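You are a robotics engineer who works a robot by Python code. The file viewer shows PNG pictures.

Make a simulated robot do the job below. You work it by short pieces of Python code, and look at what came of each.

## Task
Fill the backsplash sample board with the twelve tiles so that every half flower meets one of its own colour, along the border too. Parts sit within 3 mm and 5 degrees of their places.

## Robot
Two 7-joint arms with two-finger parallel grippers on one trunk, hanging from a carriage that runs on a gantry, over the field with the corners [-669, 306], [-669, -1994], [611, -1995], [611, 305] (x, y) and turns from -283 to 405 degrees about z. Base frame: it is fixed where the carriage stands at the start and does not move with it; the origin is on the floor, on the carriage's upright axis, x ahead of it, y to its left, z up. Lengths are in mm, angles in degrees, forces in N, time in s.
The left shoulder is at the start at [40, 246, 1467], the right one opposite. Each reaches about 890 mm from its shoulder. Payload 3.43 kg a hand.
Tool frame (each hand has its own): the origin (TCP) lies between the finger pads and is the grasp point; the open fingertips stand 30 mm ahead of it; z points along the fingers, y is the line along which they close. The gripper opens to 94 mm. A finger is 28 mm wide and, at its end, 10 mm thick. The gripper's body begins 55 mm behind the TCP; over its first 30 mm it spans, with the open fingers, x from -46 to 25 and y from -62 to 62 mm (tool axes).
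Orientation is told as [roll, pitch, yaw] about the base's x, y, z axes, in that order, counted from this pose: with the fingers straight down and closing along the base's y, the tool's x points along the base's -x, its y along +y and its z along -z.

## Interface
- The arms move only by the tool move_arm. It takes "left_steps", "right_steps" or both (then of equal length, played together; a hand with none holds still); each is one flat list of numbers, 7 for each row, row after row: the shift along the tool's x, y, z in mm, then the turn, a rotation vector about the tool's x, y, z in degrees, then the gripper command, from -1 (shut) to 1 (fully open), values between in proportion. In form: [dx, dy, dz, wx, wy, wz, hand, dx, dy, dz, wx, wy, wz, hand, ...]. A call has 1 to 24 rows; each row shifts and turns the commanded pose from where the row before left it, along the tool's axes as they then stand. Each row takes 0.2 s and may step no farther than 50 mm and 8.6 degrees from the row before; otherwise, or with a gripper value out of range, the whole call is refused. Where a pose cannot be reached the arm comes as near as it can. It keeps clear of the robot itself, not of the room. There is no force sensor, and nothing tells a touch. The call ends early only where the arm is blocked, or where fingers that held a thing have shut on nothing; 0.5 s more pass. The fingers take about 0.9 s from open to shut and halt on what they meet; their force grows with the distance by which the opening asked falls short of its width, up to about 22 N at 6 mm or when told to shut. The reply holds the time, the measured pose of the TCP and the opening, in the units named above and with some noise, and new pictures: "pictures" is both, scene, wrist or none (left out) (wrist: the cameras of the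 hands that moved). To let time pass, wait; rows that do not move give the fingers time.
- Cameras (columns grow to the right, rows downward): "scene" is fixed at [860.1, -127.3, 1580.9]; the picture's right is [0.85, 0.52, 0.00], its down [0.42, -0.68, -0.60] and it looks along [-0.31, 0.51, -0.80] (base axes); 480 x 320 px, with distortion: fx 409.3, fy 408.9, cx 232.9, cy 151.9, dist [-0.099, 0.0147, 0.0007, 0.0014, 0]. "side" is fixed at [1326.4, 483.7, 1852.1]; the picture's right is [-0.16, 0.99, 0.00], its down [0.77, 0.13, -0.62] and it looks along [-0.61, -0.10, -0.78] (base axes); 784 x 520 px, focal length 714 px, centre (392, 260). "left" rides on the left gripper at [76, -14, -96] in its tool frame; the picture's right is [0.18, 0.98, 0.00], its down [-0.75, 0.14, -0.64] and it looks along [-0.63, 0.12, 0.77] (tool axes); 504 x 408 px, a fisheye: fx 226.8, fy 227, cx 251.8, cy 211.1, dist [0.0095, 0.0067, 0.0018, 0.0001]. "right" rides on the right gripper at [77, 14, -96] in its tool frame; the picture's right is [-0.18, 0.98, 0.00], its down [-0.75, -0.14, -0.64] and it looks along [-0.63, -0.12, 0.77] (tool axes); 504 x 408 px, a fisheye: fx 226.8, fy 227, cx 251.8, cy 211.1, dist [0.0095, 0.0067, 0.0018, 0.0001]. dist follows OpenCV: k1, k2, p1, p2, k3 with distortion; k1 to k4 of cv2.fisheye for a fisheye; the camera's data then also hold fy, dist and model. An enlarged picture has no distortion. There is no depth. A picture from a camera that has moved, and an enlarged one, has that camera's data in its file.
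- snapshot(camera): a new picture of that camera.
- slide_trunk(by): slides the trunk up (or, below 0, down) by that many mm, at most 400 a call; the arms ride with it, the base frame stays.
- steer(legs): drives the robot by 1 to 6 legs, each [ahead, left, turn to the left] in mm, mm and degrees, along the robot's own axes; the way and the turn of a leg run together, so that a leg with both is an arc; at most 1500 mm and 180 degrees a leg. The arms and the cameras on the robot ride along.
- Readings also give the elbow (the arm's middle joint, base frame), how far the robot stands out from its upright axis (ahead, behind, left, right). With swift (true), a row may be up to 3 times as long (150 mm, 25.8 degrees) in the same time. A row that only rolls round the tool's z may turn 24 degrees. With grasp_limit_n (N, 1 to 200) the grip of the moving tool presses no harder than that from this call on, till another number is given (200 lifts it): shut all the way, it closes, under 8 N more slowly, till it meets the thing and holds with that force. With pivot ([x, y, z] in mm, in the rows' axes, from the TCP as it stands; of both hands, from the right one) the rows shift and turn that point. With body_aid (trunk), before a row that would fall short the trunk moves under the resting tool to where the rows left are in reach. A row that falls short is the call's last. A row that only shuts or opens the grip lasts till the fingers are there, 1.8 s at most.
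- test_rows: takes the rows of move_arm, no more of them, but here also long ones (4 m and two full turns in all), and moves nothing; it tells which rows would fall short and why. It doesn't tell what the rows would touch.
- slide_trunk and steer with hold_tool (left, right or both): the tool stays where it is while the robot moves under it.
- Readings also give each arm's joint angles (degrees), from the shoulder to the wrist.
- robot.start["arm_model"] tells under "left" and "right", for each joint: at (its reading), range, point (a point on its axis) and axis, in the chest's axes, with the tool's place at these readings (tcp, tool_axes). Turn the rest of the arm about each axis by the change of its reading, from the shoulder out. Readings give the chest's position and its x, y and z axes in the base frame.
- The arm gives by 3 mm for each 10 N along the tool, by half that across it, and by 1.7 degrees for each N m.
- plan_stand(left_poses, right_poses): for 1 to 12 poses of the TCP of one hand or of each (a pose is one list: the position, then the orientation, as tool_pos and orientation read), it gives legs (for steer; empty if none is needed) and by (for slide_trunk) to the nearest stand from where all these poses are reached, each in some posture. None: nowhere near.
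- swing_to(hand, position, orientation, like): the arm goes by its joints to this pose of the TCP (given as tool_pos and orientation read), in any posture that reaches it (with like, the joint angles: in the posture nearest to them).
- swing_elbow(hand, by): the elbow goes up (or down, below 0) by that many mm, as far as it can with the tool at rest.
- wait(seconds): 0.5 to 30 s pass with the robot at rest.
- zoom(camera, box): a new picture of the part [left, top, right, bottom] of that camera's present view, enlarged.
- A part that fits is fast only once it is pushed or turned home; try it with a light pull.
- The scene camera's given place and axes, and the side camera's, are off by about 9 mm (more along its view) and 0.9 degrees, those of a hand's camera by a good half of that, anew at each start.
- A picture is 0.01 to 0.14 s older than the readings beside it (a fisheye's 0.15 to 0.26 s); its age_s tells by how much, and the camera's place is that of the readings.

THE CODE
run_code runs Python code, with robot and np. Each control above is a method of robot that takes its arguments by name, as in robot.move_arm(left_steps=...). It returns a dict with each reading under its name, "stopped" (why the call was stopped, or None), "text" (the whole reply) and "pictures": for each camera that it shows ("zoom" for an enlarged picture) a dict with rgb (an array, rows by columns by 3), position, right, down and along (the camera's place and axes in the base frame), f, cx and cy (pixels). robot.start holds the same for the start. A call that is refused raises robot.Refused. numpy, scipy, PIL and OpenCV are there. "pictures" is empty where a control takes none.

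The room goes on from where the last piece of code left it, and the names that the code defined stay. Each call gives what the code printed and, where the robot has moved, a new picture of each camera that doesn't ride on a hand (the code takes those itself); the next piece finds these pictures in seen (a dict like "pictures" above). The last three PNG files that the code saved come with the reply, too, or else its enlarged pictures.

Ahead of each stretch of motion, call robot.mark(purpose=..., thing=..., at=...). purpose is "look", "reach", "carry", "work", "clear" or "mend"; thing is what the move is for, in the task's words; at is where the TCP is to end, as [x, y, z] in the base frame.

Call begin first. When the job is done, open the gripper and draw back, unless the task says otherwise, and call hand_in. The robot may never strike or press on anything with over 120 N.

Request:
begin()

```text
The code runs in /workdir/runs/start0.
t: 0.0
left_tool_pos: [320.5, 434.2, 998.3]
left_orientation: [0.0, 0.0, 0.1]
left_finger_gap: 93.8
left_joint angles: [-6.8, -5.3, 34.4, 113.4, -1.9, -104.8, -32.9]
left_elbow: [26.5, 234.4, 1126.1]
right_tool_pos: [389.8, 44.0, 967.4]
right_orientation: [-0.1, -0.1, 0.0]
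right_finger_gap: 94.1
right_joint angles: [7.8, -7.2, -37.1, 87.3, -7.9, -97.9, 45.5]
right_elbow: [109.6, -185.9, 1138.8]
trunk travel left (down, up): [-620.0, 161.0]
robot x, y, heading: [0.9, 0.9, -0.1]
stands out: [444.0, 94.0, 496.0, 310.0]
chest position: [-0.5, -0.7, 1465.7]
chest axes: [[1.0, 0.0, 0.0], [0.0, 1.0, 0.0], [0.0, 0.0, 1.0]]
at 0 s; pictures: scene, side
```

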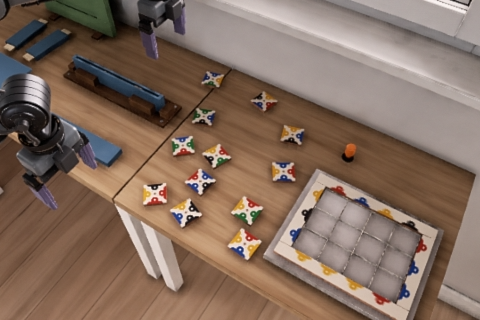

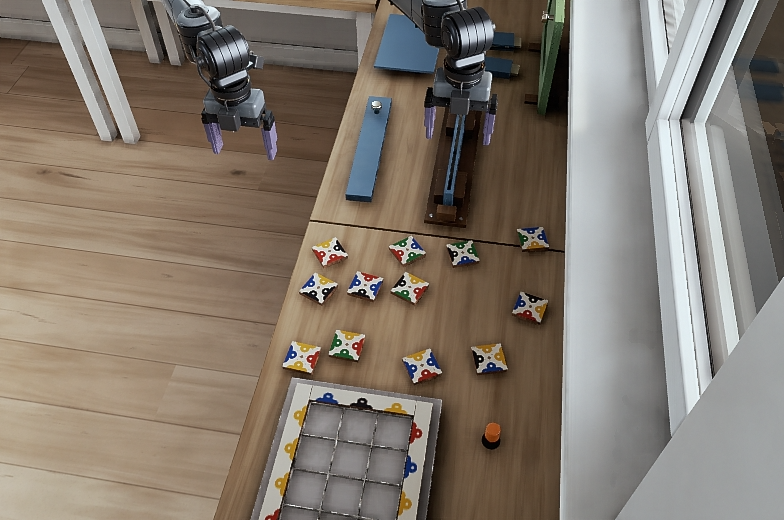

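```python
import cv2, json
from PIL import Image
print(robot.start.keys())
print(robot.start['text'])
for k,v in robot.start['pictures'].items():
    print(k,{a:(b if a!='rgb' else b.shape) for a,b in v.items()})
print(robot.start['arm_model'])
def save(p,name): Image.fromarray(p['rgb'] if isinstance(p,dict) else p).save(name)
z1=robot.zoom(camera='scene',box=[255,160,455,320]); print(z1['text'])
z2=robot.zoom(camera='side',box=[270,210,570,410])
z3=robot.zoom(camera='side',box=[240,360,480,520])
for z in (z1,z2,z3):
    print({a:(b if a!='rgb' else b.shape) for a,b in z['pictures']['zoom'].items()})
```

```text
dict_keys(['stopped', 'text', 't', 'left_tool_pos', 'left_orientation', 'left_finger_gap', 'left_joint angles', 'left_elbow', 'right_tool_pos', 'right_orientation', 'right_finger_gap', 'right_joint angles', 'right_elbow', 'trunk travel left (down, up)', 'robot x, y, heading', 'stands out', 'chest position', 'chest axes', 'pictures', 'arm_model'])
t: 0.0
left_tool_pos: [320.5, 434.2, 998.3]
left_orientation: [0.0, 0.0, 0.1]
left_finger_gap: 93.8
left_joint angles: [-6.8, -5.3, 34.4, 113.4, -1.9, -104.8, -32.9]
left_elbow: [26.5, 234.4, 1126.1]
right_tool_pos: [389.8, 44.0, 967.4]
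right_orientation: [-0.1, -0.1, 0.0]
right_finger_gap: 94.1
right_joint angles: [7.8, -7.2, -37.1, 87.3, -7.9, -97.9, 45.5]
right_elbow: [109.6, -185.9, 1138.8]
trunk travel left (down, up): [-620.0, 161.0]
robot x, y, heading: [0.9, 0.9, -0.1]
stands out: [444.0, 94.0, 496.0, 310.0]
chest position: [-0.5, -0.7, 1465.7]
chest axes: [[1.0, 0.0, 0.0], [0.0, 1.0, 0.0], [0.0, 0.0, 1.0]]
scene {'position': array([ 860.1, -127.3, 1580.9]), 'right': array([0.8526, 0.5226, 0.    ]), 'down': array([ 0.4179, -0.6819, -0.6003]), 'along': array([-0.3137,  0.5118, -0.7998]), 'f': 409.3, 'cx': 232.9, 'cy': 151.9, 'fy': 408.9, 'dist': array([-0.099 ,  0.0147,  0.0007,  0.0014,  0.    ]), 'model': 'radial', 'age_s': 0.047, 'rgb': (320, 480, 3)}
right {'position': array([ 313.5,   58.6, 1063.7]), 'right': array([1.837e-01, 9.830e-01, 3.000e-04]), 'down': array([ 0.7533, -0.141 ,  0.6424]), 'along': array([ 0.6316, -0.1178, -0.7664]), 'f': 226.8, 'cx': 251.8, 'cy': 211.1, 'fy': 227.0, 'dist': array([0.0095, 0.0067, 0.0018, 0.0001]), 'model': 'fisheye', 'age_s': 0.238, 'rgb': (408, 504, 3)}
left {'position': array([ 242.6,  420.6, 1093.3]), 'right': array([-1.847e-01,  9.828e-01, -3.000e-04]), 'down': array([0.7533, 0.1418, 0.6422]), 'along': array([ 0.6312,  0.1185, -0.7665]), 'f': 226.8, 'cx': 251.8, 'cy': 211.1, 'fy': 227.0, 'dist': array([0.0095, 0.0067, 0.0018, 0.0001]), 'model': 'fisheye', 'age_s': 0.205, 'rgb': (408, 504, 3)}
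side {'position': array([1326.4,  483.7, 1852.1]), 'right': array([-0.1613,  0.9869,  0.    ]), 'down': array([ 0.7746,  0.1266, -0.6197]), 'along': array([-0.6116, -0.0999, -0.7848]), 'f': 714.3, 'cx': 392.0, 'cy': 260.0, 'age_s': 0.039, 'rgb': (520, 784, 3)}
{'left': {'at': [-6.85, -5.31, 34.38, 113.42, -1.91, -104.78, -32.89], 'range': [[-66.0, 170.0], [-23.0, 147.0], [-147.0, 147.0], [2.0, 144.0], [-84.0, 84.0], [-115.0, 115.0], [-172.0, 172.0]], 'point': [[40.0, 173.2, 0.0], [40.0, 246.2, 0.0], [27.9, 236.8, -100.5], [25.2, 232.4, -339.6], [256.5, 393.2, -297.7], [319.9, 434.2, -277.7], [319.9, 434.2, -332.7]], 'axis': [[0.0, -1.0, 0.0], [0.9929, 0.0, -0.1192], [0.1187, 0.0925, 0.9886], [0.5698, -0.8217, 0.0085], [-0.2142, -0.1386, 0.9669], [0.543, -0.8397, 0.0], [0.0, 0.0, 1.0]], 'slides': [False, False, False, False, False, False, False], 'tcp': [319.9, 434.2, -467.7], 'tool_axes': [[-1.0, 0.0001, 0.0], [0.0001, 1.0, 0.0], [0.0, 0.0, -1.0]]}, 'right': {'at': [7.76, -7.23, -37.12, 87.3, -7.85, -97.91, 45.5], 'range': [[-66.0, 170.0], [-23.0, 147.0], [-147.0, 147.0], [2.0, 144.0], [-84.0, 84.0], [-115.0, 115.0], [-172.0, 172.0]], 'point': [[40.0, -173.2, 0.0], [40.0, -246.2, 0.0], [53.6, -233.4, -99.9], [109.8, -184.8, -327.3], [335.0, -10.8, -319.6], [389.3, 44.4, -308.9], [389.3, 44.4, -363.9]], 'axis': [[0.0, -1.0, 0.0], [-0.9908, 0.0, -0.135], [0.134, 0.1259, -0.983], [0.6116, -0.791, -0.018], [0.0971, 0.0976, -0.9905], [0.7131, -0.7011, 0.0008], [0.0006, -0.0006, -1.0]], 'slides': [False, False, False, False, False, False, False], 'tcp': [389.4, 44.3, -498.9], 'tool_axes': [[-1.0, 0.0002, -0.0006], [0.0002, 1.0, -0.0006], [0.0006, -0.0006, -1.0]]}}
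1.91 times; it has an f, cx and cy of its own
{'position': array([ 860.1, -127.3, 1580.9]), 'right': array([0.8526, 0.5226, 0.    ]), 'down': array([ 0.4179, -0.6819, -0.6003]), 'along': array([-0.3137,  0.5118, -0.7998]), 'f': 780.6, 'cx': -2.4, 'cy': -15.6, 'age_s': 0.047, 'rgb': (320, 480, 3)}
{'position': array([1326.4,  483.7, 1852.1]), 'right': array([-0.1613,  0.9869,  0.    ]), 'down': array([ 0.7746,  0.1266, -0.6197]), 'along': array([-0.6116, -0.0999, -0.7848]), 'f': 1857.3, 'cx': 319.2, 'cy': 130.0, 'age_s': 0.039, 'rgb': (520, 784, 3)}
{'position': array([1326.4,  483.7, 1852.1]), 'right': array([-0.1613,  0.9869,  0.    ]), 'down': array([ 0.7746,  0.1266, -0.6197]), 'along': array([-0.6116, -0.0999, -0.7848]), 'f': 2321.6, 'cx': 496.0, 'cy': -325.0, 'age_s': 0.039, 'rgb': (520, 784, 3)}
at 0 s; pictures: 002_zoom.png, 003_zoom.png, 004_zoom.png
```

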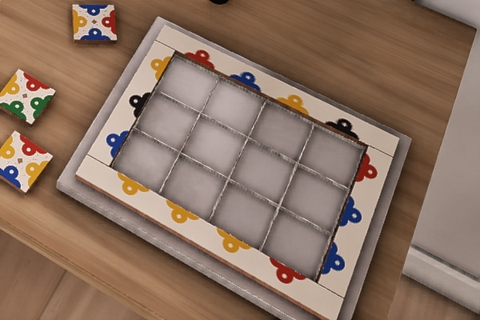

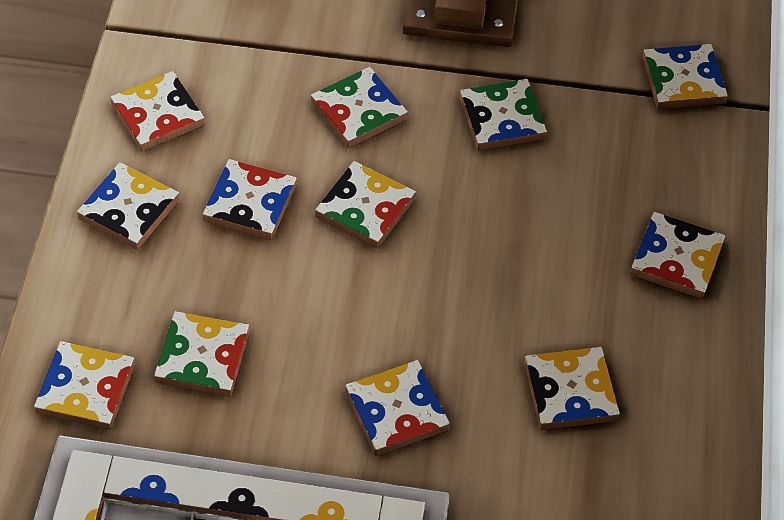

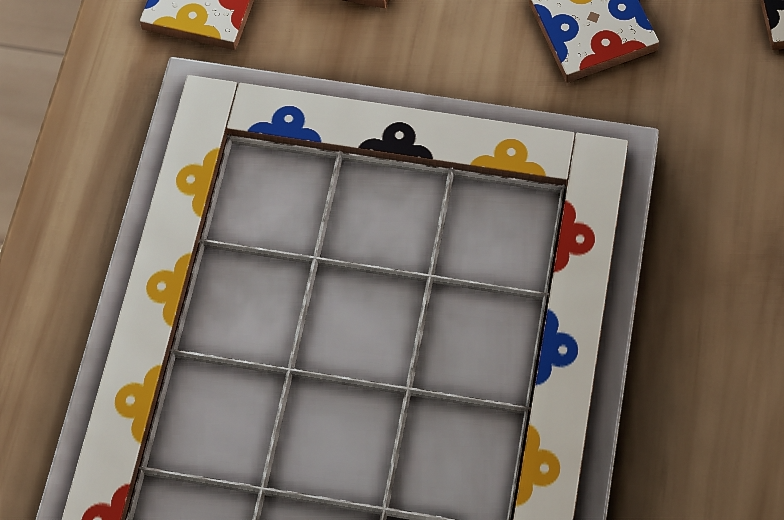

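```python
a=robot.zoom(camera='side',box=[430,395,560,481])['pictures']['zoom']
b=robot.zoom(camera='scene',box=[310,125,390,179])['pictures']['zoom']
L=robot.snapshot(camera='left')['pictures']['left']; R=robot.snapshot(camera='right')['pictures']['right']
save(a,'a.png');save(cv2.resize(b['rgb'],None,fx=1.5,fy=1.5),'b.png');save(cv2.resize(np.hstack([L['rgb'],R['rgb']]),None,fx=1.6,fy=1.6,interpolation=cv2.INTER_CUBIC),'c.png')
```

```text
at 0 s; pictures: a.png, b.png, c.png
```

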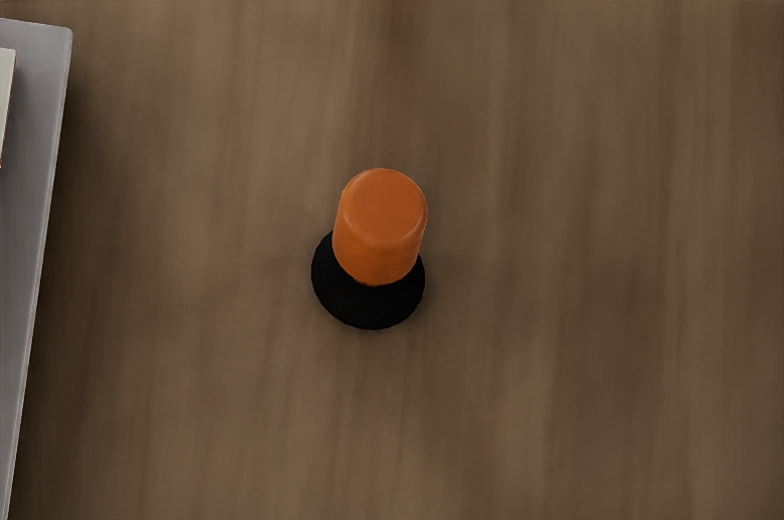

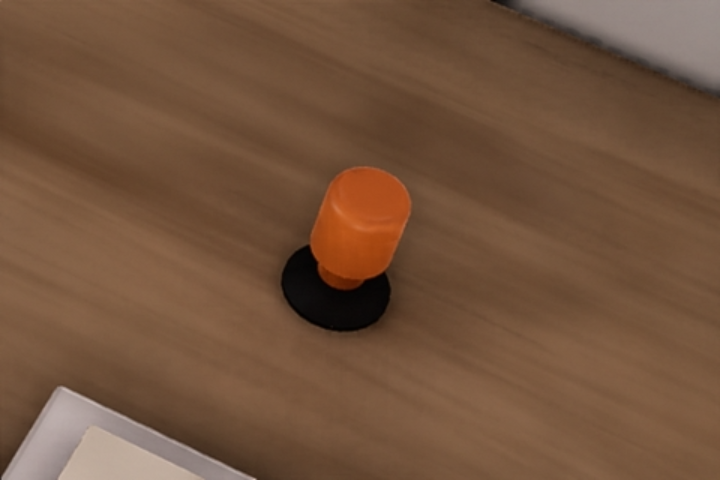

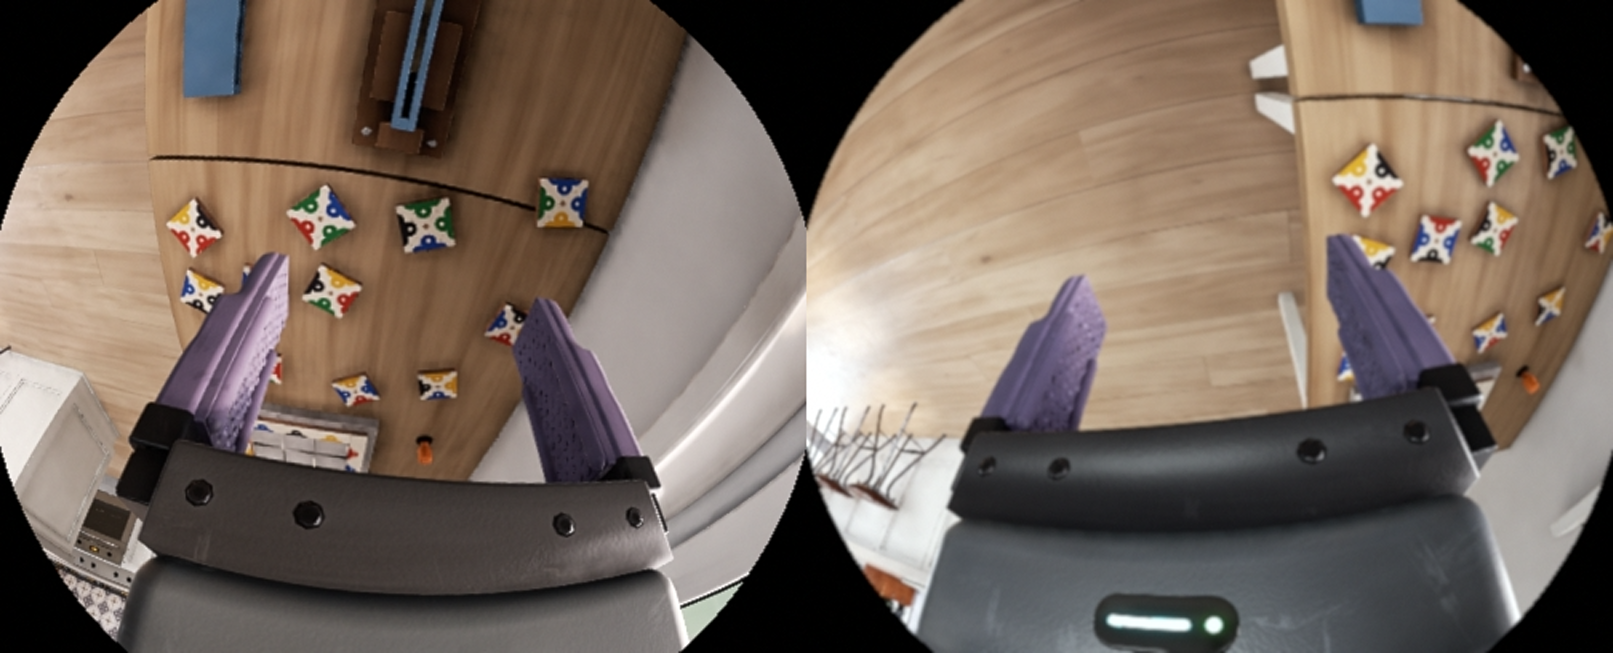

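```python
a=robot.zoom(camera='side',box=[270,365,400,451])['pictures']['zoom']
b=robot.zoom(camera='scene',box=[255,215,335,268])['pictures']['zoom']
c=robot.zoom(camera='side',box=[265,310,395,396])['pictures']['zoom']
save(a,'a.png');save(cv2.resize(b['rgb'],None,fx=2,fy=2,interpolation=cv2.INTER_CUBIC),'b.png');save(c,'c.png')
```

```text
at 0 s; pictures: a.png, b.png, c.png
```

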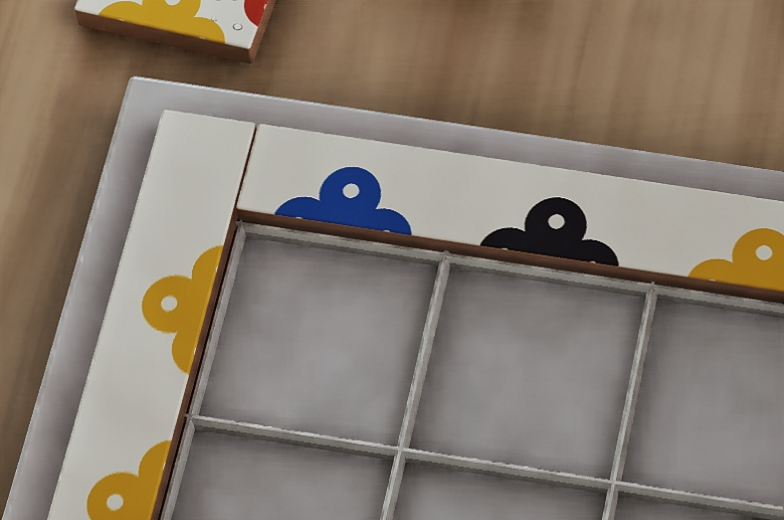

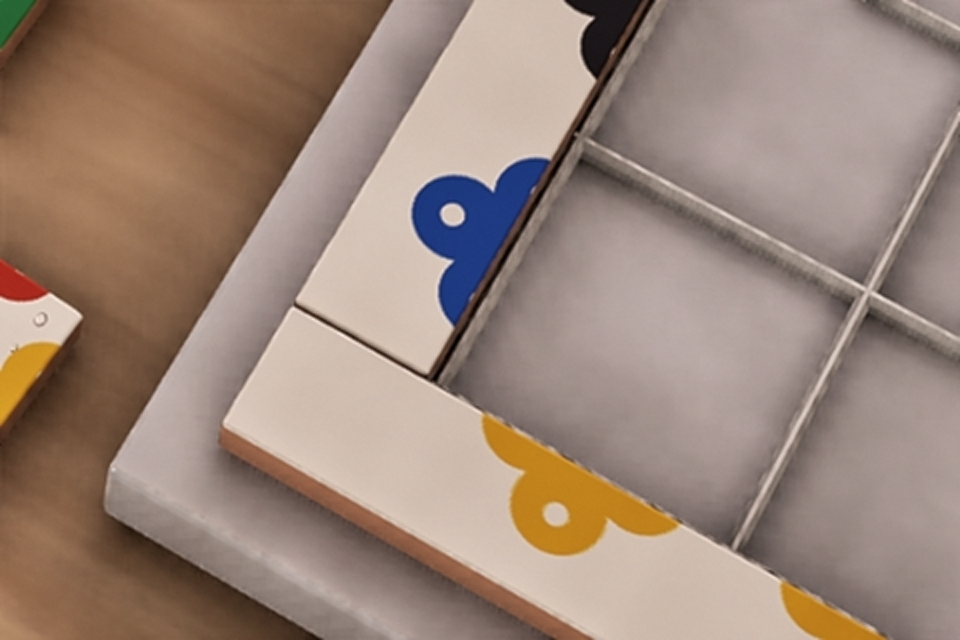

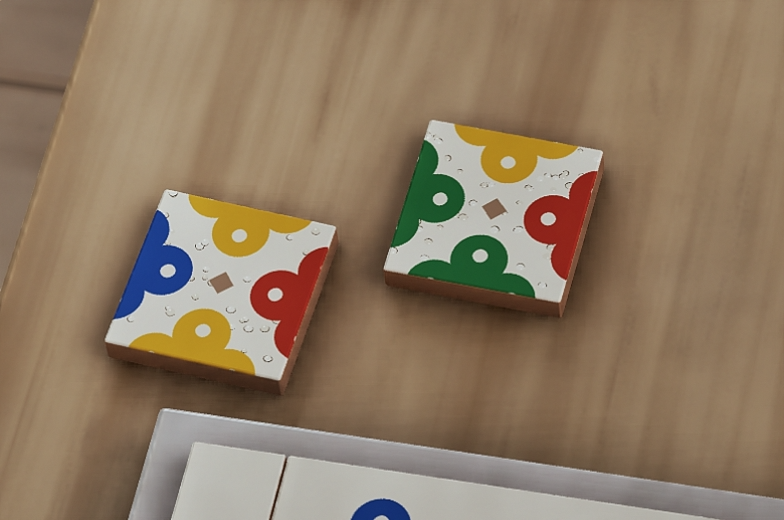

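```python
from scipy.spatial.transform import Rotation as Rot
from scipy.optimize import least_squares
def camR(p):
    M=np.array([p['right'],p['down'],p['along']],float); U,S,Vt=np.linalg.svd(M); return U@Vt
def Kmat(p): return np.array([[p['f'],0,p['cx']],[0,p.get('fy',p['f']),p['cy']],[0,0,1.]])
def rays_cam(p,uv):
    uv=np.asarray(uv,float).reshape(-1,1,2); m=p.get('model')
    if m=='fisheye': n=cv2.fisheye.undistortPoints(uv,Kmat(p),np.array(p['dist'],float)).reshape(-1,2)
    elif m=='radial': n=cv2.undistortPointsIter(uv,Kmat(p),np.array(p['dist'],float),None,None,(3,50,1e-9)).reshape(-1,2) if hasattr(cv2,'undistortPointsIter') else cv2.undistortPoints(uv,Kmat(p),np.array(p['dist'],float)).reshape(-1,2)
    else: n=(uv.reshape(-1,2)-[p['cx'],p['cy']])/[p['f'],p.get('fy',p['f'])]
    d=np.c_[n,np.ones(len(n))]; return d/np.linalg.norm(d,axis=1,keepdims=True)
def rays(p,uv): return rays_cam(p,uv)@camR(p)
def proj_cam(p,X):
    m=p.get('model'); X=np.asarray(X,float).reshape(-1,3)
    if m=='fisheye':
        r=np.hypot(X[:,0],X[:,1])+1e-12; th=np.arctan2(r,X[:,2]); k=p['dist']
        td=th*(1+k[0]*th**2+k[1]*th**4+k[2]*th**6+k[3]*th**8); n=X[:,:2]*(td/r)[:,None]
    else:
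        n=X[:,:2]/X[:,2:3]
        if m=='radial':
            k1,k2,p1,p2,k3=p['dist']; x,y=n.T; r2=x*x+y*y; c=1+k1*r2+k2*r2**2+k3*r2**3
            n=np.c_[x*c+2*p1*x*y+p2*(r2+2*x*x),y*c+p1*(r2+2*y*y)+2*p2*x*y]
    return n*[p['f'],p.get('fy',p['f'])]+[p['cx'],p['cy']]
def proj(p,P): return proj_cam(p,(np.asarray(P,float).reshape(-1,3)-p['position'])@camR(p).T)
def onz(p,uv,z):
    d=rays(p,uv); o=np.array(p['position'],float); return o+d*((z-o[2])/d[:,2])[:,None]
def tri(obs):
    A=np.zeros((3,3));b=np.zeros(3);L=[]
    for p,uv in obs:
        d=rays(p,uv)[0];M=np.eye(3)-np.outer(d,d);A+=M;b+=M@p['position'];L.append((M,p['position']))
    X=np.linalg.solve(A,b); return X,[np.linalg.norm(M@(X-o)) for M,o in L]
np.set_printoptions(precision=2,suppress=True,linewidth=160)
P0=robot.start['pictures']
sideuv=[(329,251),(406,249),(463,252),(533,238),(319,287),(366,285),(410,287),(530,306),(301,357),(347,345),(422,365),(489,358)]
sceneuv=[(155,194),(183,146),(204,116),(212,78),(185,212),(200,181),(217,155),(263,100),(244,243),(247,209),(283,171),(292,134)]
T0=[]
for a,b in zip(sideuv,sceneuv):
    X,e=tri([(P0['side'],a),(P0['scene'],b)]);T0.append(X);print(X,e,proj(P0['left'],X),proj(P0['right'],X))
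T0=np.array(T0)
def zoom_at(cam,uv,k=6):
    W,H={'side':(784,520),'scene':(480,320),'left':(504,408),'right':(504,408)}[cam]
    w,h=W/k,H/k
    l=min(max(uv[0]-w/2,0),W-w);t=min(max(uv[1]-h/2,0),H-h)
    return robot.zoom(camera=cam,box=[float(l),float(t),float(l+w),float(t+h)])['pictures']['zoom']
ZS=[zoom_at('side',uv) for uv in sideuv]; ZC=[zoom_at('scene',uv) for uv in sceneuv]
zl=zoom_at('left',proj(P0['left'],T0[1])[0]); zr=zoom_at('right',proj(P0['right'],T0[0])[0])
print({a:(b if a!='rgb' else b.shape) for a,b in zl.items()})
save(np.hstack([zl['rgb'],zr['rgb']]),'a.png')
save(np.vstack([np.hstack([ZC[i*4+j]['rgb'] for j in range(4)]) for i in range(3)]),'b.png')
```

```text
[433.54 210.21 719.39] [np.float64(6.578839073756881), np.float64(6.578839073756724)] [[126.52 145.73]] [[357.04 117.37]]
[407.11 364.99 723.75] [np.float64(5.904682408340995), np.float64(5.904682408340792)] [[203.45 142.  ]] [[432.89 102.29]]
[396.5  480.77 725.12] [np.float64(6.489793729134184), np.float64(6.48979372913413)] [[269.37 147.15]] [[474.19 100.1 ]]
[332.72 620.33 724.53] [np.float64(8.60017856426041), np.float64(8.600178564260386)] [[352.38 132.34]] [[514.68  77.27]]
[523.36 209.82 715.48] [np.float64(6.531922799154611), np.float64(6.5319227991546756)] [[131.76 182.78]] [[354.03 163.55]]
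[505.05 300.51 717.34] [np.float64(6.3164708559009695), np.float64(6.316470855900874)] [[170.07 181.22]] [[397.31 151.15]]
[499.83 387.34 722.88] [np.float64(6.307950807038679), np.float64(6.307950807038755)] [[211.31 186.39]] [[433.27 147.58]]
[507.04 621.59 723.93] [np.float64(7.120442574289928), np.float64(7.120442574289851)] [[320.85 206.68]] [[497.2  147.76]]
[684.27 213.93 716.7 ] [np.float64(7.179612473497107), np.float64(7.179612473497303)] [[142.38 234.78]] [[349.28 226.34]]
[646.42 292.09 718.66] [np.float64(7.277106854947365), np.float64(7.277106854947341)] [[169.27 229.76]] [[383.   209.38]]
[668.12 434.37 719.95] [np.float64(5.849653464121164), np.float64(5.849653464121047)] [[225.61 244.47]] [[429.17 208.37]]
[634.42 553.09 722.2 ] [np.float64(6.548033724091618), np.float64(6.548033724091355)] [[275.56 242.15]] [[465.47 192.51]]
{'position': array([ 242.6,  420.6, 1093.3]), 'right': array([-0.18,  0.98, -0.  ]), 'down': array([0.75, 0.14, 0.64]), 'along': array([ 0.63,  0.12, -0.77]), 'f': 1187.5, 'cx': 537.6, 'cy': 650.7, 'age_s': 0.205, 'rgb': (504, 504, 3)}
at 0 s; pictures: a.png, b.png
```

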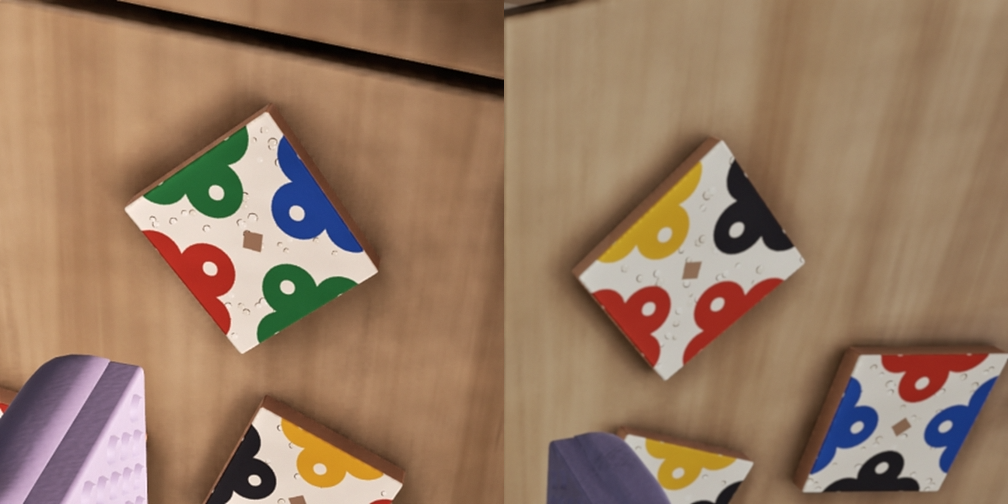

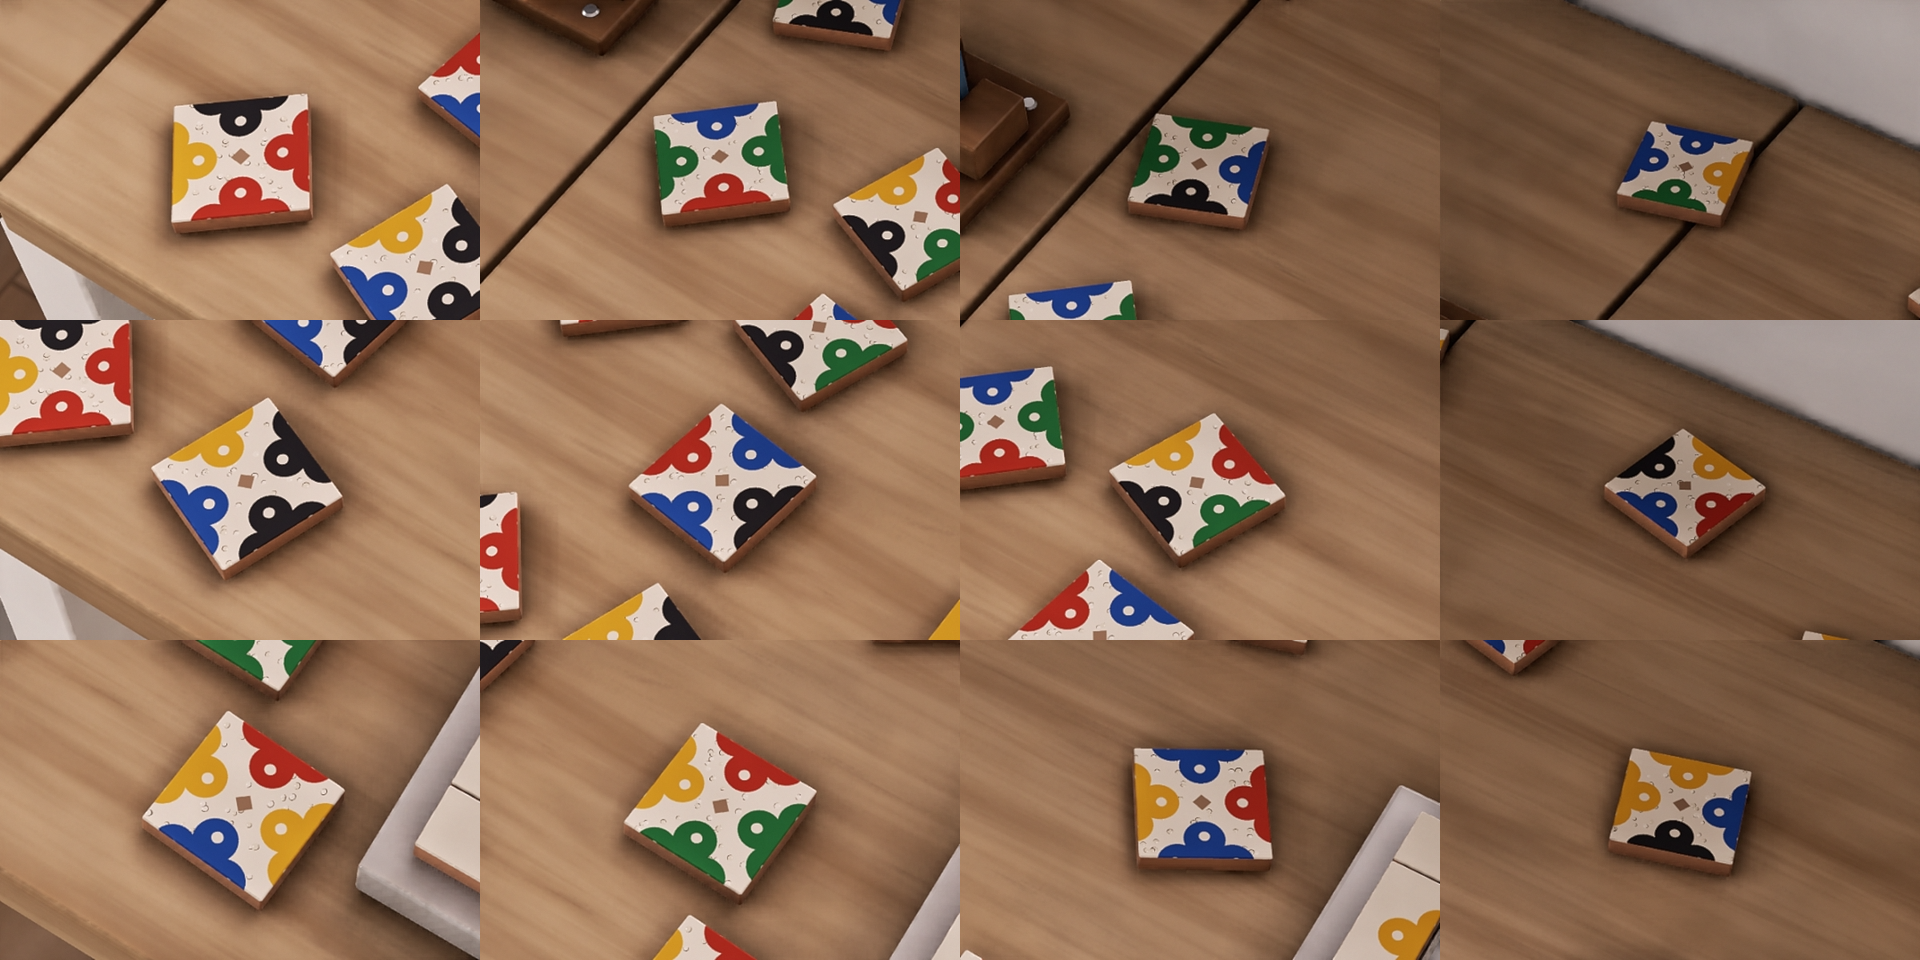

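```python
def ortho(p,c,z,half=45,s=5,hy=None):
    hy=hy or half
    xs=c[0]+(np.arange(int(2*half*s))+.5)/s-half; ys=c[1]-((np.arange(int(2*hy*s))+.5)/s-hy)
    X,Y=np.meshgrid(xs,ys); uv=proj(p,np.c_[X.ravel(),Y.ravel(),np.full(X.size,z)]).astype(np.float32)-PIXOFF
    im=cv2.remap(p['rgb'],uv[:,0].reshape(X.shape),uv[:,1].reshape(X.shape),cv2.INTER_CUBIC)
    return im,(lambda u,v:np.array([xs[0]+u/s,ys[0]-v/s,z]))
PIXOFF=np.float32(0.5)
def colname(rgb):
    r,g,b=rgb; mx=max(rgb);mn=min(rgb)
    if mx<75 and mx-mn<22: return 'K'
    if (mx-mn)/mx<0.45: return 'K' if mx<80 else None
    if b==mx: return 'B'
    if g==mx: return 'G'
    if g/r>0.55: return 'Y' if b/r<0.42 else None
    return 'R' if g/r<0.42 else None
def dots(p,c,z,half=45,s=5,hy=None):
    im,f=ortho(p,c,z,half,s,hy); m=cv2.GaussianBlur(im.min(axis=2).astype(np.float32),(0,0),0.8)
    r=int(5*s); yy,xx=np.mgrid[-r:r+1,-r:r+1]; rr=np.hypot(xx,yy)/s
    inner=(rr<1.5).astype(np.float32); ring=((rr>3.2)&(rr<5)).astype(np.uint8)
    sc=cv2.filter2D(m,-1,inner/inner.sum())-cv2.dilate(m,ring)
    pk=(sc==cv2.dilate(sc,np.ones((4*s+1,4*s+1))))&(sc>25); out=[]
    for v,u in zip(*np.nonzero(pk)):
        if u<r or v<r or u>=m.shape[1]-r or v>=m.shape[0]-r: continue
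        pa=m[v-r:v+r+1,u-r:u+r+1]; pc=im[v-r:v+r+1,u-r:u+r+1]
        if (pc.max(axis=2)==0).mean()>0.03: continue
        col=colname(np.median(pc[ring>0],axis=0))
        if col is None: continue
        lo=np.median(pa[ring>0]);hi=np.median(pa[inner>0])
        w=np.clip(((pa-lo)/(hi-lo)-.3)/.4,0,1)*(rr<3.8)
        X=f(u+(w*xx).sum()/w.sum(),v+(w*yy).sum()/w.sum())
        if any(np.linalg.norm(X-o['X'])<3 for o in out): continue
        d=camR(p)@(X-p['position'])
        out.append(dict(X=X,col=col,dia=2*np.sqrt(w.sum()/np.pi)/s,ray=d/np.linalg.norm(d)))
    return out,im
def tile_dots(p,c,z,half=50):
    D,im=dots(p,c,z,half)
    D=sorted(D,key=lambda d:np.linalg.norm(d['X'][:2]-c[:2]))[:4]
    return D,im
ims=[];TD={}
ZL={i:zoom_at('left',proj(P0['left'],T0[i])[0]-[3,4]) for i in (0,1,2,3,4,6,7,10,11)}
ZR={i:zoom_at('right',proj(P0['right'],T0[i])[0]-[3,4]) for i in (0,1,2,5,6,10,11)}
for nm,Z in (('side',dict(enumerate(ZS))),('scene',dict(enumerate(ZC))),('left',ZL),('right',ZR)):
    for i,p in Z.items():
        D,im=tile_dots(p,T0[i],721); TD[nm,i]=D
        c=np.mean([d['X'] for d in D],axis=0) if D else None
        print(nm,i,c,[(d['col'],round(float(np.degrees(np.arctan2(*(d['X']-c)[1::-1])))),round(float(np.linalg.norm(d['X']-c)),1),round(float(d['dia']),1)) for d in D])
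        if nm=='side': ims.append(im)
save(cv2.resize(np.vstack([np.hstack(ims[i*4:i*4+4]) for i in range(3)]),None,fx=.8,fy=.8),'a.png')
```

```text
side 0 [442.59 210.46 721.  ] [('Y', -142, 16.9, 4.7), ('K', 128, 17.0, 4.7), ('R', -52, 17.1, 4.6), ('R', 39, 16.9, 4.6)]
side 1 [413.16 366.2  721.  ] [('G', -139, 17.0, 4.6), ('B', 131, 17.1, 4.7), ('R', -49, 17.1, 4.6), ('G', 41, 16.9, 4.7)]
side 2 [402.48 478.62 721.  ] [('G', -159, 17.0, 4.6), ('G', 111, 17.1, 4.7), ('K', -69, 17.1, 4.6), ('B', 21, 16.9, 4.7)]
side 3 [340.21 617.82 721.  ] [('B', -164, 16.9, 4.7), ('B', 106, 17.1, 4.6), ('G', -74, 17.1, 4.7), ('Y', 16, 17.0, 4.5)]
side 4 [536.   208.62 721.  ] [('Y', 157, 17.1, 4.6), ('B', -112, 17.0, 4.6), ('K', 68, 17.0, 4.7), ('K', -23, 17.0, 4.7)]
side 5 [515.38 298.11 721.  ] [('R', 170, 17.0, 4.6), ('B', 80, 17.0, 4.7), ('B', -99, 17.1, 4.6), ('K', -10, 17.0, 4.7)]
side 6 [505.9  385.14 721.  ] [('Y', 157, 17.0, 4.6), ('K', -113, 17.0, 4.6), ('R', 67, 17.0, 4.7), ('G', -23, 17.1, 4.6)]
side 7 [514.41 620.09 721.  ] [('K', 166, 17.1, 4.6), ('B', -104, 17.1, 4.6), ('Y', 76, 17.1, 4.6), ('R', -14, 17.0, 4.7)]
side 8 [693.25 213.5  721.  ] [('Y', 175, 17.0, 4.6), ('B', -95, 17.0, 4.7), ('R', 85, 17.1, 4.6), ('Y', -5, 17.0, 4.5)]
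side 9 [654.46 289.69 721.  ] [('Y', 177, 17.0, 4.5), ('R', 87, 17.0, 4.7), ('G', -93, 17.1, 4.6), ('G', -3, 17.0, 4.7)]
side 10 [675.49 432.28 721.  ] [('B', 121, 17.1, 4.6), ('Y', -149, 17.0, 4.5), ('R', 31, 17.0, 4.7), ('B', -59, 17.1, 4.7)]
side 11 [640.36 550.98 721.  ] [('Y', -163, 17.0, 4.6), ('Y', 107, 17.1, 4.5), ('K', -73, 17.1, 4.7), ('B', 17, 17.0, 4.6)]
scene 0 [426.36 213.78 721.  ] [('R', -52, 17.3, 4.7), ('R', 38, 17.3, 4.7), ('Y', -142, 17.2, 4.7), ('K', 128, 17.3, 4.8)]
scene 1 [397.68 371.91 721.  ] [('R', -49, 17.4, 4.7), ('G', 41, 17.3, 4.8), ('G', -139, 17.3, 4.7), ('B', 131, 17.3, 4.9)]
scene 2 [387.77 486.05 721.  ] [('K', -69, 17.4, 4.7), ('B', 21, 17.2, 5.0), ('G', -159, 17.3, 4.7), ('G', 111, 17.3, 4.8)]
scene 3 [325.41 628.08 721.  ] [('G', -75, 17.4, 4.9), ('Y', 15, 17.3, 4.7), ('B', -165, 17.3, 4.9), ('B', 105, 17.4, 4.9)]
scene 4 [521.49 211.37 721.  ] [('K', -23, 17.3, 4.8), ('B', -113, 17.3, 4.8), ('K', 67, 17.2, 4.8), ('Y', 157, 17.3, 4.6)]
scene 5 [501.12 302.31 721.  ] [('K', -10, 17.3, 4.8), ('B', -100, 17.3, 4.8), ('B', 80, 17.3, 4.9), ('R', 170, 17.3, 4.7)]
scene 6 [492.27 390.57 721.  ] [('G', -24, 17.3, 4.7), ('R', 67, 17.2, 4.8), ('K', -113, 17.3, 4.7), ('Y', 156, 17.3, 4.7)]
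scene 7 [502.88 628.54 721.  ] [('R', -15, 17.3, 4.8), ('B', -104, 17.4, 4.9), ('Y', 76, 17.3, 4.7), ('K', 165, 17.4, 4.7)]
scene 8 [681.09 215.62 721.  ] [('Y', -5, 17.3, 4.6), ('B', -95, 17.2, 4.9), ('R', 85, 17.3, 4.6), ('Y', 175, 17.2, 4.7)]
scene 9 [642.36 292.82 721.  ] [('G', -3, 17.2, 4.8), ('G', -93, 17.3, 4.7), ('R', 87, 17.3, 4.8), ('Y', 177, 17.3, 4.6)]
scene 10 [664.84 437.2  721.  ] [('B', -59, 17.3, 4.9), ('R', 30, 17.2, 4.8), ('Y', -149, 17.3, 4.6), ('B', 120, 17.3, 4.8)]
scene 11 [630.21 557.49 721.  ] [('K', -74, 17.3, 4.8), ('B', 16, 17.3, 4.9), ('Y', -164, 17.2, 4.7), ('Y', 107, 17.3, 4.6)]
left 0 [429.03 197.64 721.  ] [('R', 38, 17.6, 4.8), ('K', 128, 17.5, 4.9), ('R', -52, 17.5, 4.8), ('Y', -142, 17.6, 4.8)]
left 1 [399.34 358.03 721.  ] [('G', 41, 17.6, 4.9), ('B', 131, 17.6, 4.9), ('R', -49, 17.6, 4.7), ('G', -139, 17.6, 4.8)]
left 2 [388.88 474.06 721.  ] [('B', 21, 17.6, 5.0), ('G', 111, 17.6, 4.9), ('K', -69, 17.7, 4.7), ('G', -159, 17.6, 4.7)]
left 3 [324.84 617.71 721.  ] [('Y', 15, 17.7, 4.7), ('B', 106, 17.7, 4.9), ('G', -75, 17.6, 4.9), ('B', -164, 17.6, 5.0)]
left 4 [525.57 196.14 721.  ] [('K', 67, 17.5, 4.9), ('Y', 157, 17.5, 4.7), ('K', -22, 17.5, 4.9), ('B', -113, 17.6, 4.9)]
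left 6 [495.48 377.78 721.  ] [('R', 67, 17.6, 4.8), ('G', -23, 17.6, 4.8), ('Y', 157, 17.5, 4.8), ('K', -113, 17.6, 4.7)]
left 7 [504.12 614.38 721.  ] [('R', 4, 18.5, 4.8), ('K', 147, 18.6, 4.7), ('B', -104, 11.8, 4.9)]
left 10 [670.76 426.68 721.  ] [('B', 121, 17.6, 4.9), ('R', 31, 17.6, 4.8), ('Y', -149, 17.6, 4.7), ('B', -59, 17.5, 5.0)]
left 11 [635.26 548.89 721.  ] [('Y', 107, 17.6, 4.7), ('B', 17, 17.6, 4.9), ('Y', -163, 17.6, 4.8), ('K', -73, 17.6, 4.9)]
right 0 [426.12 200.2  721.  ] [('R', 38, 17.4, 4.8), ('K', 128, 17.3, 5.0), ('R', -52, 17.4, 4.8), ('Y', -142, 17.4, 4.9)]
right 1 [397.52 359.94 721.  ] [('G', 41, 17.5, 5.3), ('R', -49, 17.5, 5.3), ('B', 131, 17.4, 5.4), ('G', -139, 17.5, 5.3)]
right 2 [387.54 475.68 721.  ] [('B', 22, 17.5, 5.3), ('G', 111, 17.5, 5.2), ('K', -69, 17.6, 5.2), ('G', -159, 17.5, 5.1)]
right 5 [501.55 290.03 721.  ] [('B', 80, 17.5, 5.2), ('K', -10, 17.4, 5.1), ('R', 170, 17.4, 4.9), ('B', -100, 17.5, 5.0)]
right 6 [492.91 379.43 721.  ] [('R', 67, 17.6, 5.2), ('G', -23, 17.4, 5.2), ('Y', 157, 17.4, 5.0), ('K', -113, 17.6, 5.1)]
right 10 [667.85 428.35 721.  ] [('B', 120, 17.5, 5.3), ('R', 31, 17.6, 5.3), ('Y', -149, 17.7, 5.0), ('B', -60, 17.5, 5.4)]
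right 11 [633.23 550.92 721.  ] [('B', 17, 17.6, 5.5), ('Y', 106, 17.7, 5.2), ('Y', -163, 17.6, 5.2), ('K', -74, 17.6, 5.5)]
at 0 s; pictures: a.png
```

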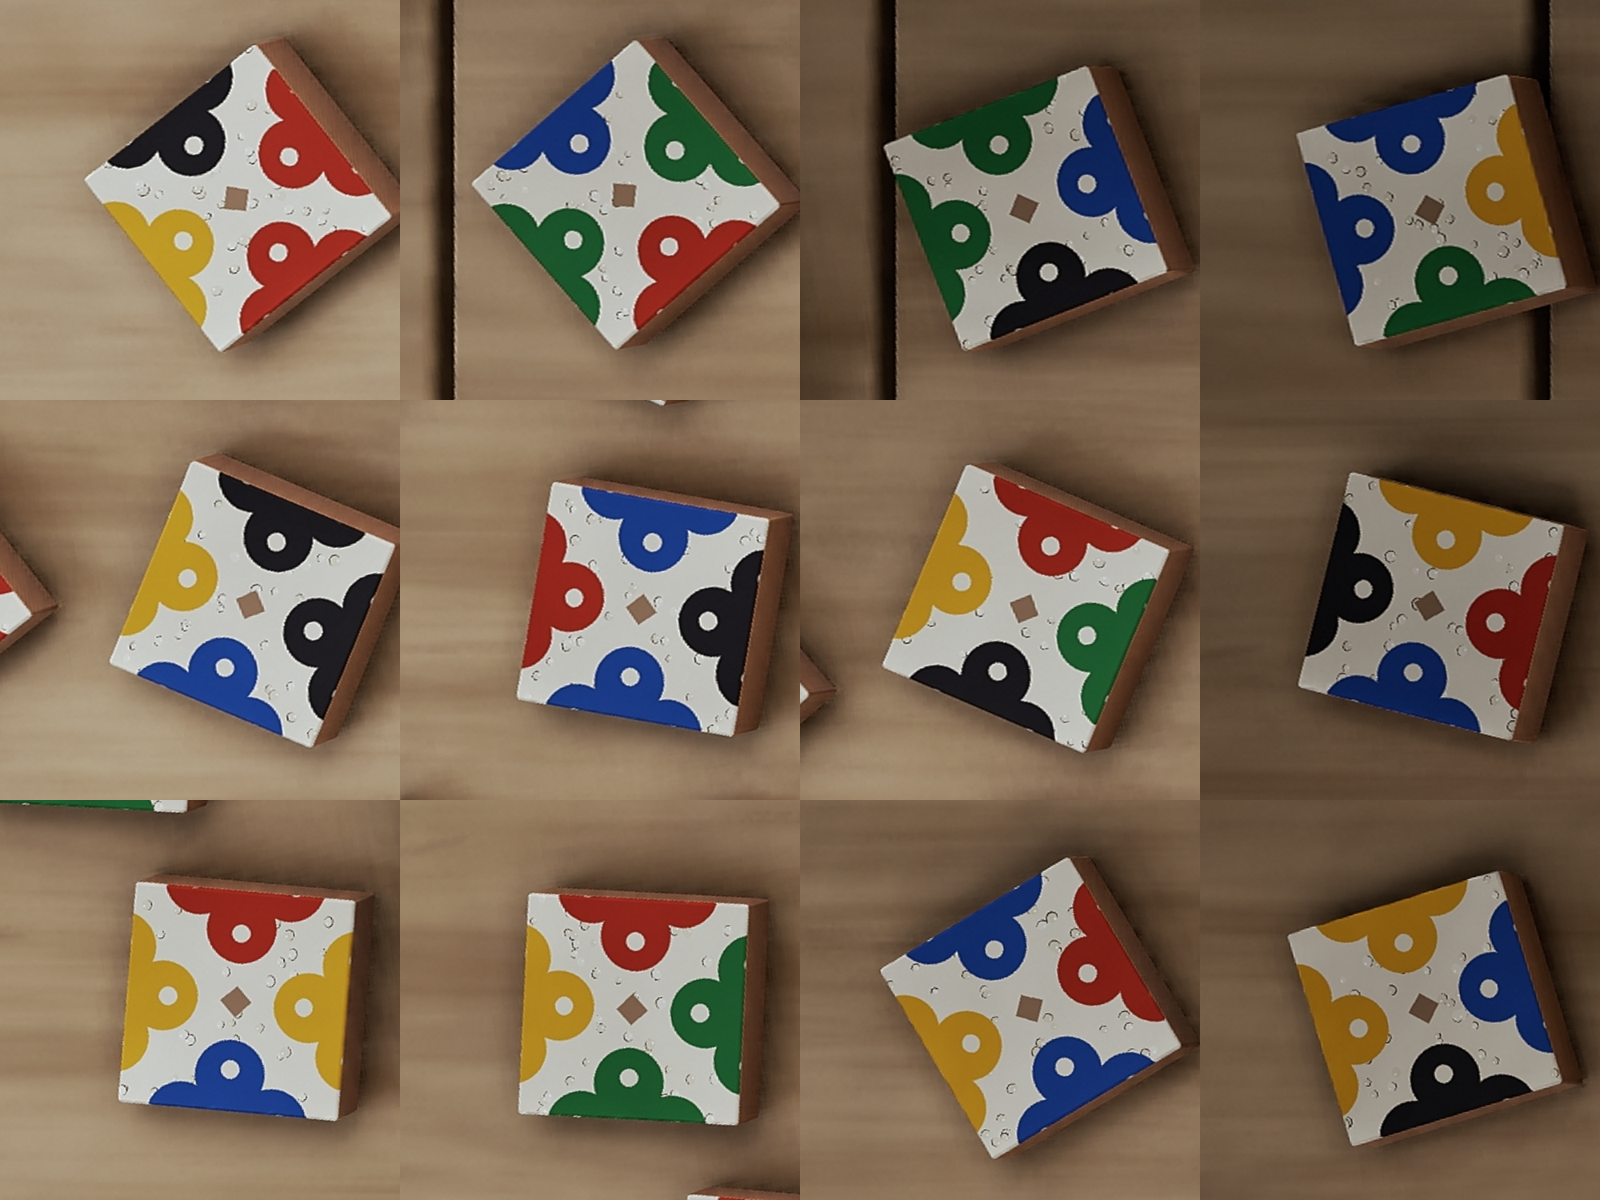

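```python
zb=z1['pictures']['zoom']
# border dots in the scene zoom: west(3), south(4), east(3), north(4)
bp={('W',0):(115,142),('W',1):(137,102),('W',2):(158,65),('S',0):(131,189),('S',1):(179,216),('S',2):(231,245),('S',3):(285,275),
    ('E',0):(337,264),('E',1):(354,216),('E',2):(370,171),('N',0):(202,56),('N',1):(248,78),('N',2):(295,101),('N',3):(344,124)}
BD={}
for k,uv in bp.items():
    X=onz(zb,uv,731)[0]
    for cam,off in (('scene',[0,0,0]),('side',[8,-3,0])):
        u=proj(P0[cam],X+off)[0]
        if cam=='side' and u[1]>516: continue
        p=zoom_at(cam,u); D,im=dots(p,X+off,731,22)
        if D:
            d=min(D,key=lambda d:np.linalg.norm(d['X']-X-off)); BD[cam,k]=d; print(k,cam,d['col'],d['X'],round(d['dia'],1))
# tile colours counter-clockwise from the edge whose normal is nearest +x
TC={};TA={}
for i in range(12):
    D=TD['side',i];c=np.mean([d['X'] for d in D],axis=0)
    an=[(np.degrees(np.arctan2(*(d['X']-c)[1::-1]))+45)%360-45 for d in D];o=np.argsort(an)
    TC[i]=''.join(D[j]['col'] for j in o);TA[i]=np.mean([an[j]-90*n for n,j in enumerate(o)])
print(TC,TA)
BC={k:BD['scene',k]['col'] for k in bp}
sols=[]
def rec(n,pl,used):
    if n==12: sols.append(dict(pl));return
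    r,c=divmod(n,4)
    for i in range(12):
        if i in used: continue
        for k in range(4):
            e=[TC[i][(j-k)%4] for j in range(4)] # E N W S after k quarter turns ccw
            if e[2]!=(BC['W',r] if c==0 else pl[r,c-1][2][0]): continue
            if e[3]!=(BC['S',c] if r==0 else pl[r-1,c][2][1]): continue
            if c==3 and e[0]!=BC['E',r]: continue
            if r==2 and e[1]!=BC['N',c]: continue
            pl[r,c]=(i,k,''.join(e));rec(n+1,pl,used|{i});del pl[r,c]
rec(0,{},set());print(len(sols))
for s in sols:
    for r in (2,1,0): print([s[r,c] for c in range(4)])
im,_=ortho(zb,[890,375],731,200,3,180);save(im,'a.png')
```

```text
('W', 0) scene B [763.45 291.59 731.  ] 4.9
('W', 0) side B [768.88 280.31 731.  ] 4.7
('W', 1) scene K [764.03 352.72 731.  ] 4.8
('W', 1) side K [768.95 340.54 731.  ] 4.6
('W', 2) scene Y [764.55 414.   731.  ] 4.7
('W', 2) side Y [769.   400.83 731.  ] 4.6
('S', 0) scene Y [806.63 247.47 731.  ] 4.6
('S', 0) side Y [811.71 237.11 731.  ] 4.5
('S', 1) scene Y [867.57 246.79 731.  ] 4.6
('S', 1) side Y [871.81 236.77 731.  ] 4.5
('S', 2) scene Y [928.43 246.1  731.  ] 4.6
('S', 2) side Y [931.95 236.43 731.  ] 4.5
('S', 3) scene R [989.27 245.52 731.  ] 4.7
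('E', 0) scene B [1033.21  288.6   731.  ] 4.9
('E', 1) scene B [1033.86  349.53  731.  ] 4.9
('E', 2) scene R [1034.42  410.62  731.  ] 4.7
('N', 0) scene R [808.48 456.95 731.  ] 4.7
('N', 0) side R [811.96 443.64 731.  ] 4.6
('N', 1) scene B [869.53 456.18 731.  ] 4.9
('N', 1) side B [872.13 443.36 731.  ] 4.6
('N', 2) scene Y [930.54 455.6  731.  ] 4.6
('N', 2) side Y [932.35 443.1  731.  ] 4.5
('N', 3) scene K [991.46 454.9  731.  ] 4.7
{0: 'RKYR', 1: 'GBGR', 2: 'BGGK', 3: 'YBBG', 4: 'KKYB', 5: 'KBRB', 6: 'GRYK', 7: 'RYKB', 8: 'YRYB', 9: 'GRYG', 10: 'RBYB', 11: 'BYYK'} {0: np.float64(38.36953200466874), 1: np.float64(41.1766067890173), 2: np.float64(21.318924542471446), 3: np.float64(15.614719675150615), 4: np.float64(-22.522090913448583), 5: np.float64(-9.629873922349738), 6: np.float64(-23.03176259354396), 7: np.float64(-13.99208514240675), 8: np.float64(-4.898624008481139), 9: np.float64(-2.880197018199949), 10: np.float64(30.97401713357275), 11: np.float64(16.94862475814837)}
1
[(6, 0, 'GRYK'), (2, 1, 'KBGG'), (11, 3, 'YYKB'), (0, 0, 'RKYR')]
[(4, 1, 'BKKY'), (1, 1, 'RGBG'), (10, 2, 'YBRB'), (7, 1, 'BRYK')]
[(8, 3, 'RYBY'), (9, 1, 'GGRY'), (3, 3, 'BBGY'), (5, 1, 'BKBR')]
at 0 s; pictures: a.png
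```

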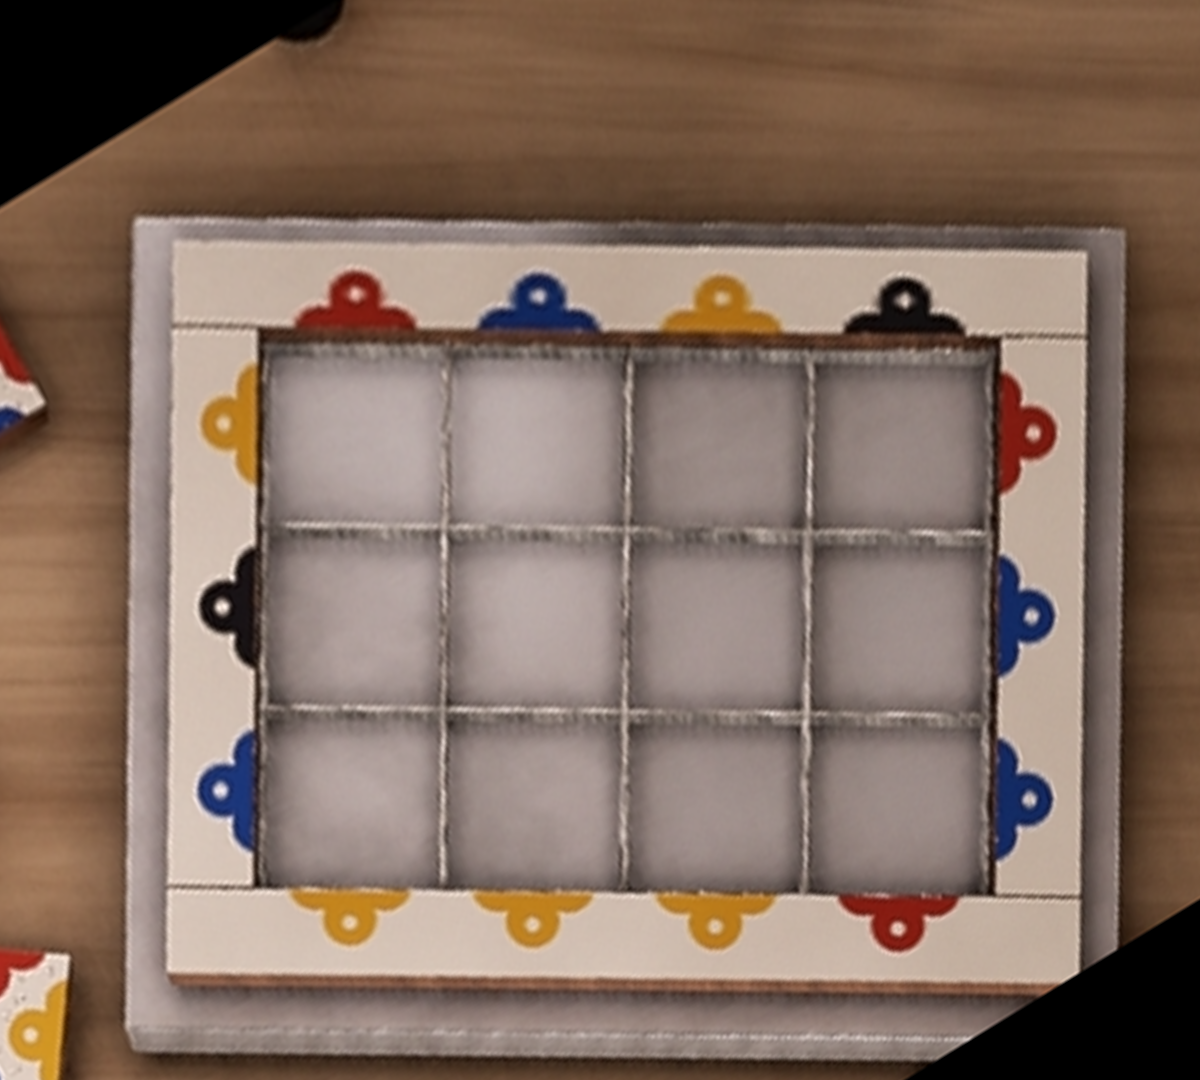

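```python
SOL=sols[0]
fa=zoom_at('side',(460,112),6); fb=zoom_at('side',(240,125),6); fc=zoom_at('scene',(165,30),5); fd=zoom_at('scene',(62,175),4)
save(np.hstack([fa['rgb'],fb['rgb']]),'a.png'); save(cv2.resize(np.hstack([fc['rgb'],fd['rgb']]),None,fx=2,fy=2,interpolation=cv2.INTER_CUBIC),'b.png')
fl1=zoom_at('left',(168,178),6); fl2=zoom_at('left',(340,205),6); fr1=zoom_at('right',(172,190),6); fr2=zoom_at('right',(338,168),6)
save(cv2.resize(np.vstack([np.hstack([fl1['rgb'],fl2['rgb']]),np.hstack([fr1['rgb'],fr2['rgb']])]),None,fx=1.5,fy=1.5,interpolation=cv2.INTER_CUBIC),'c.png')
print(robot.snapshot(camera='left').keys(), robot.snapshot(camera='left')['text'])
```

```text
dict_keys(['stopped', 'text', 'taken', 'pictures']) taken
at 0 s; pictures: a.png, b.png, c.png
```

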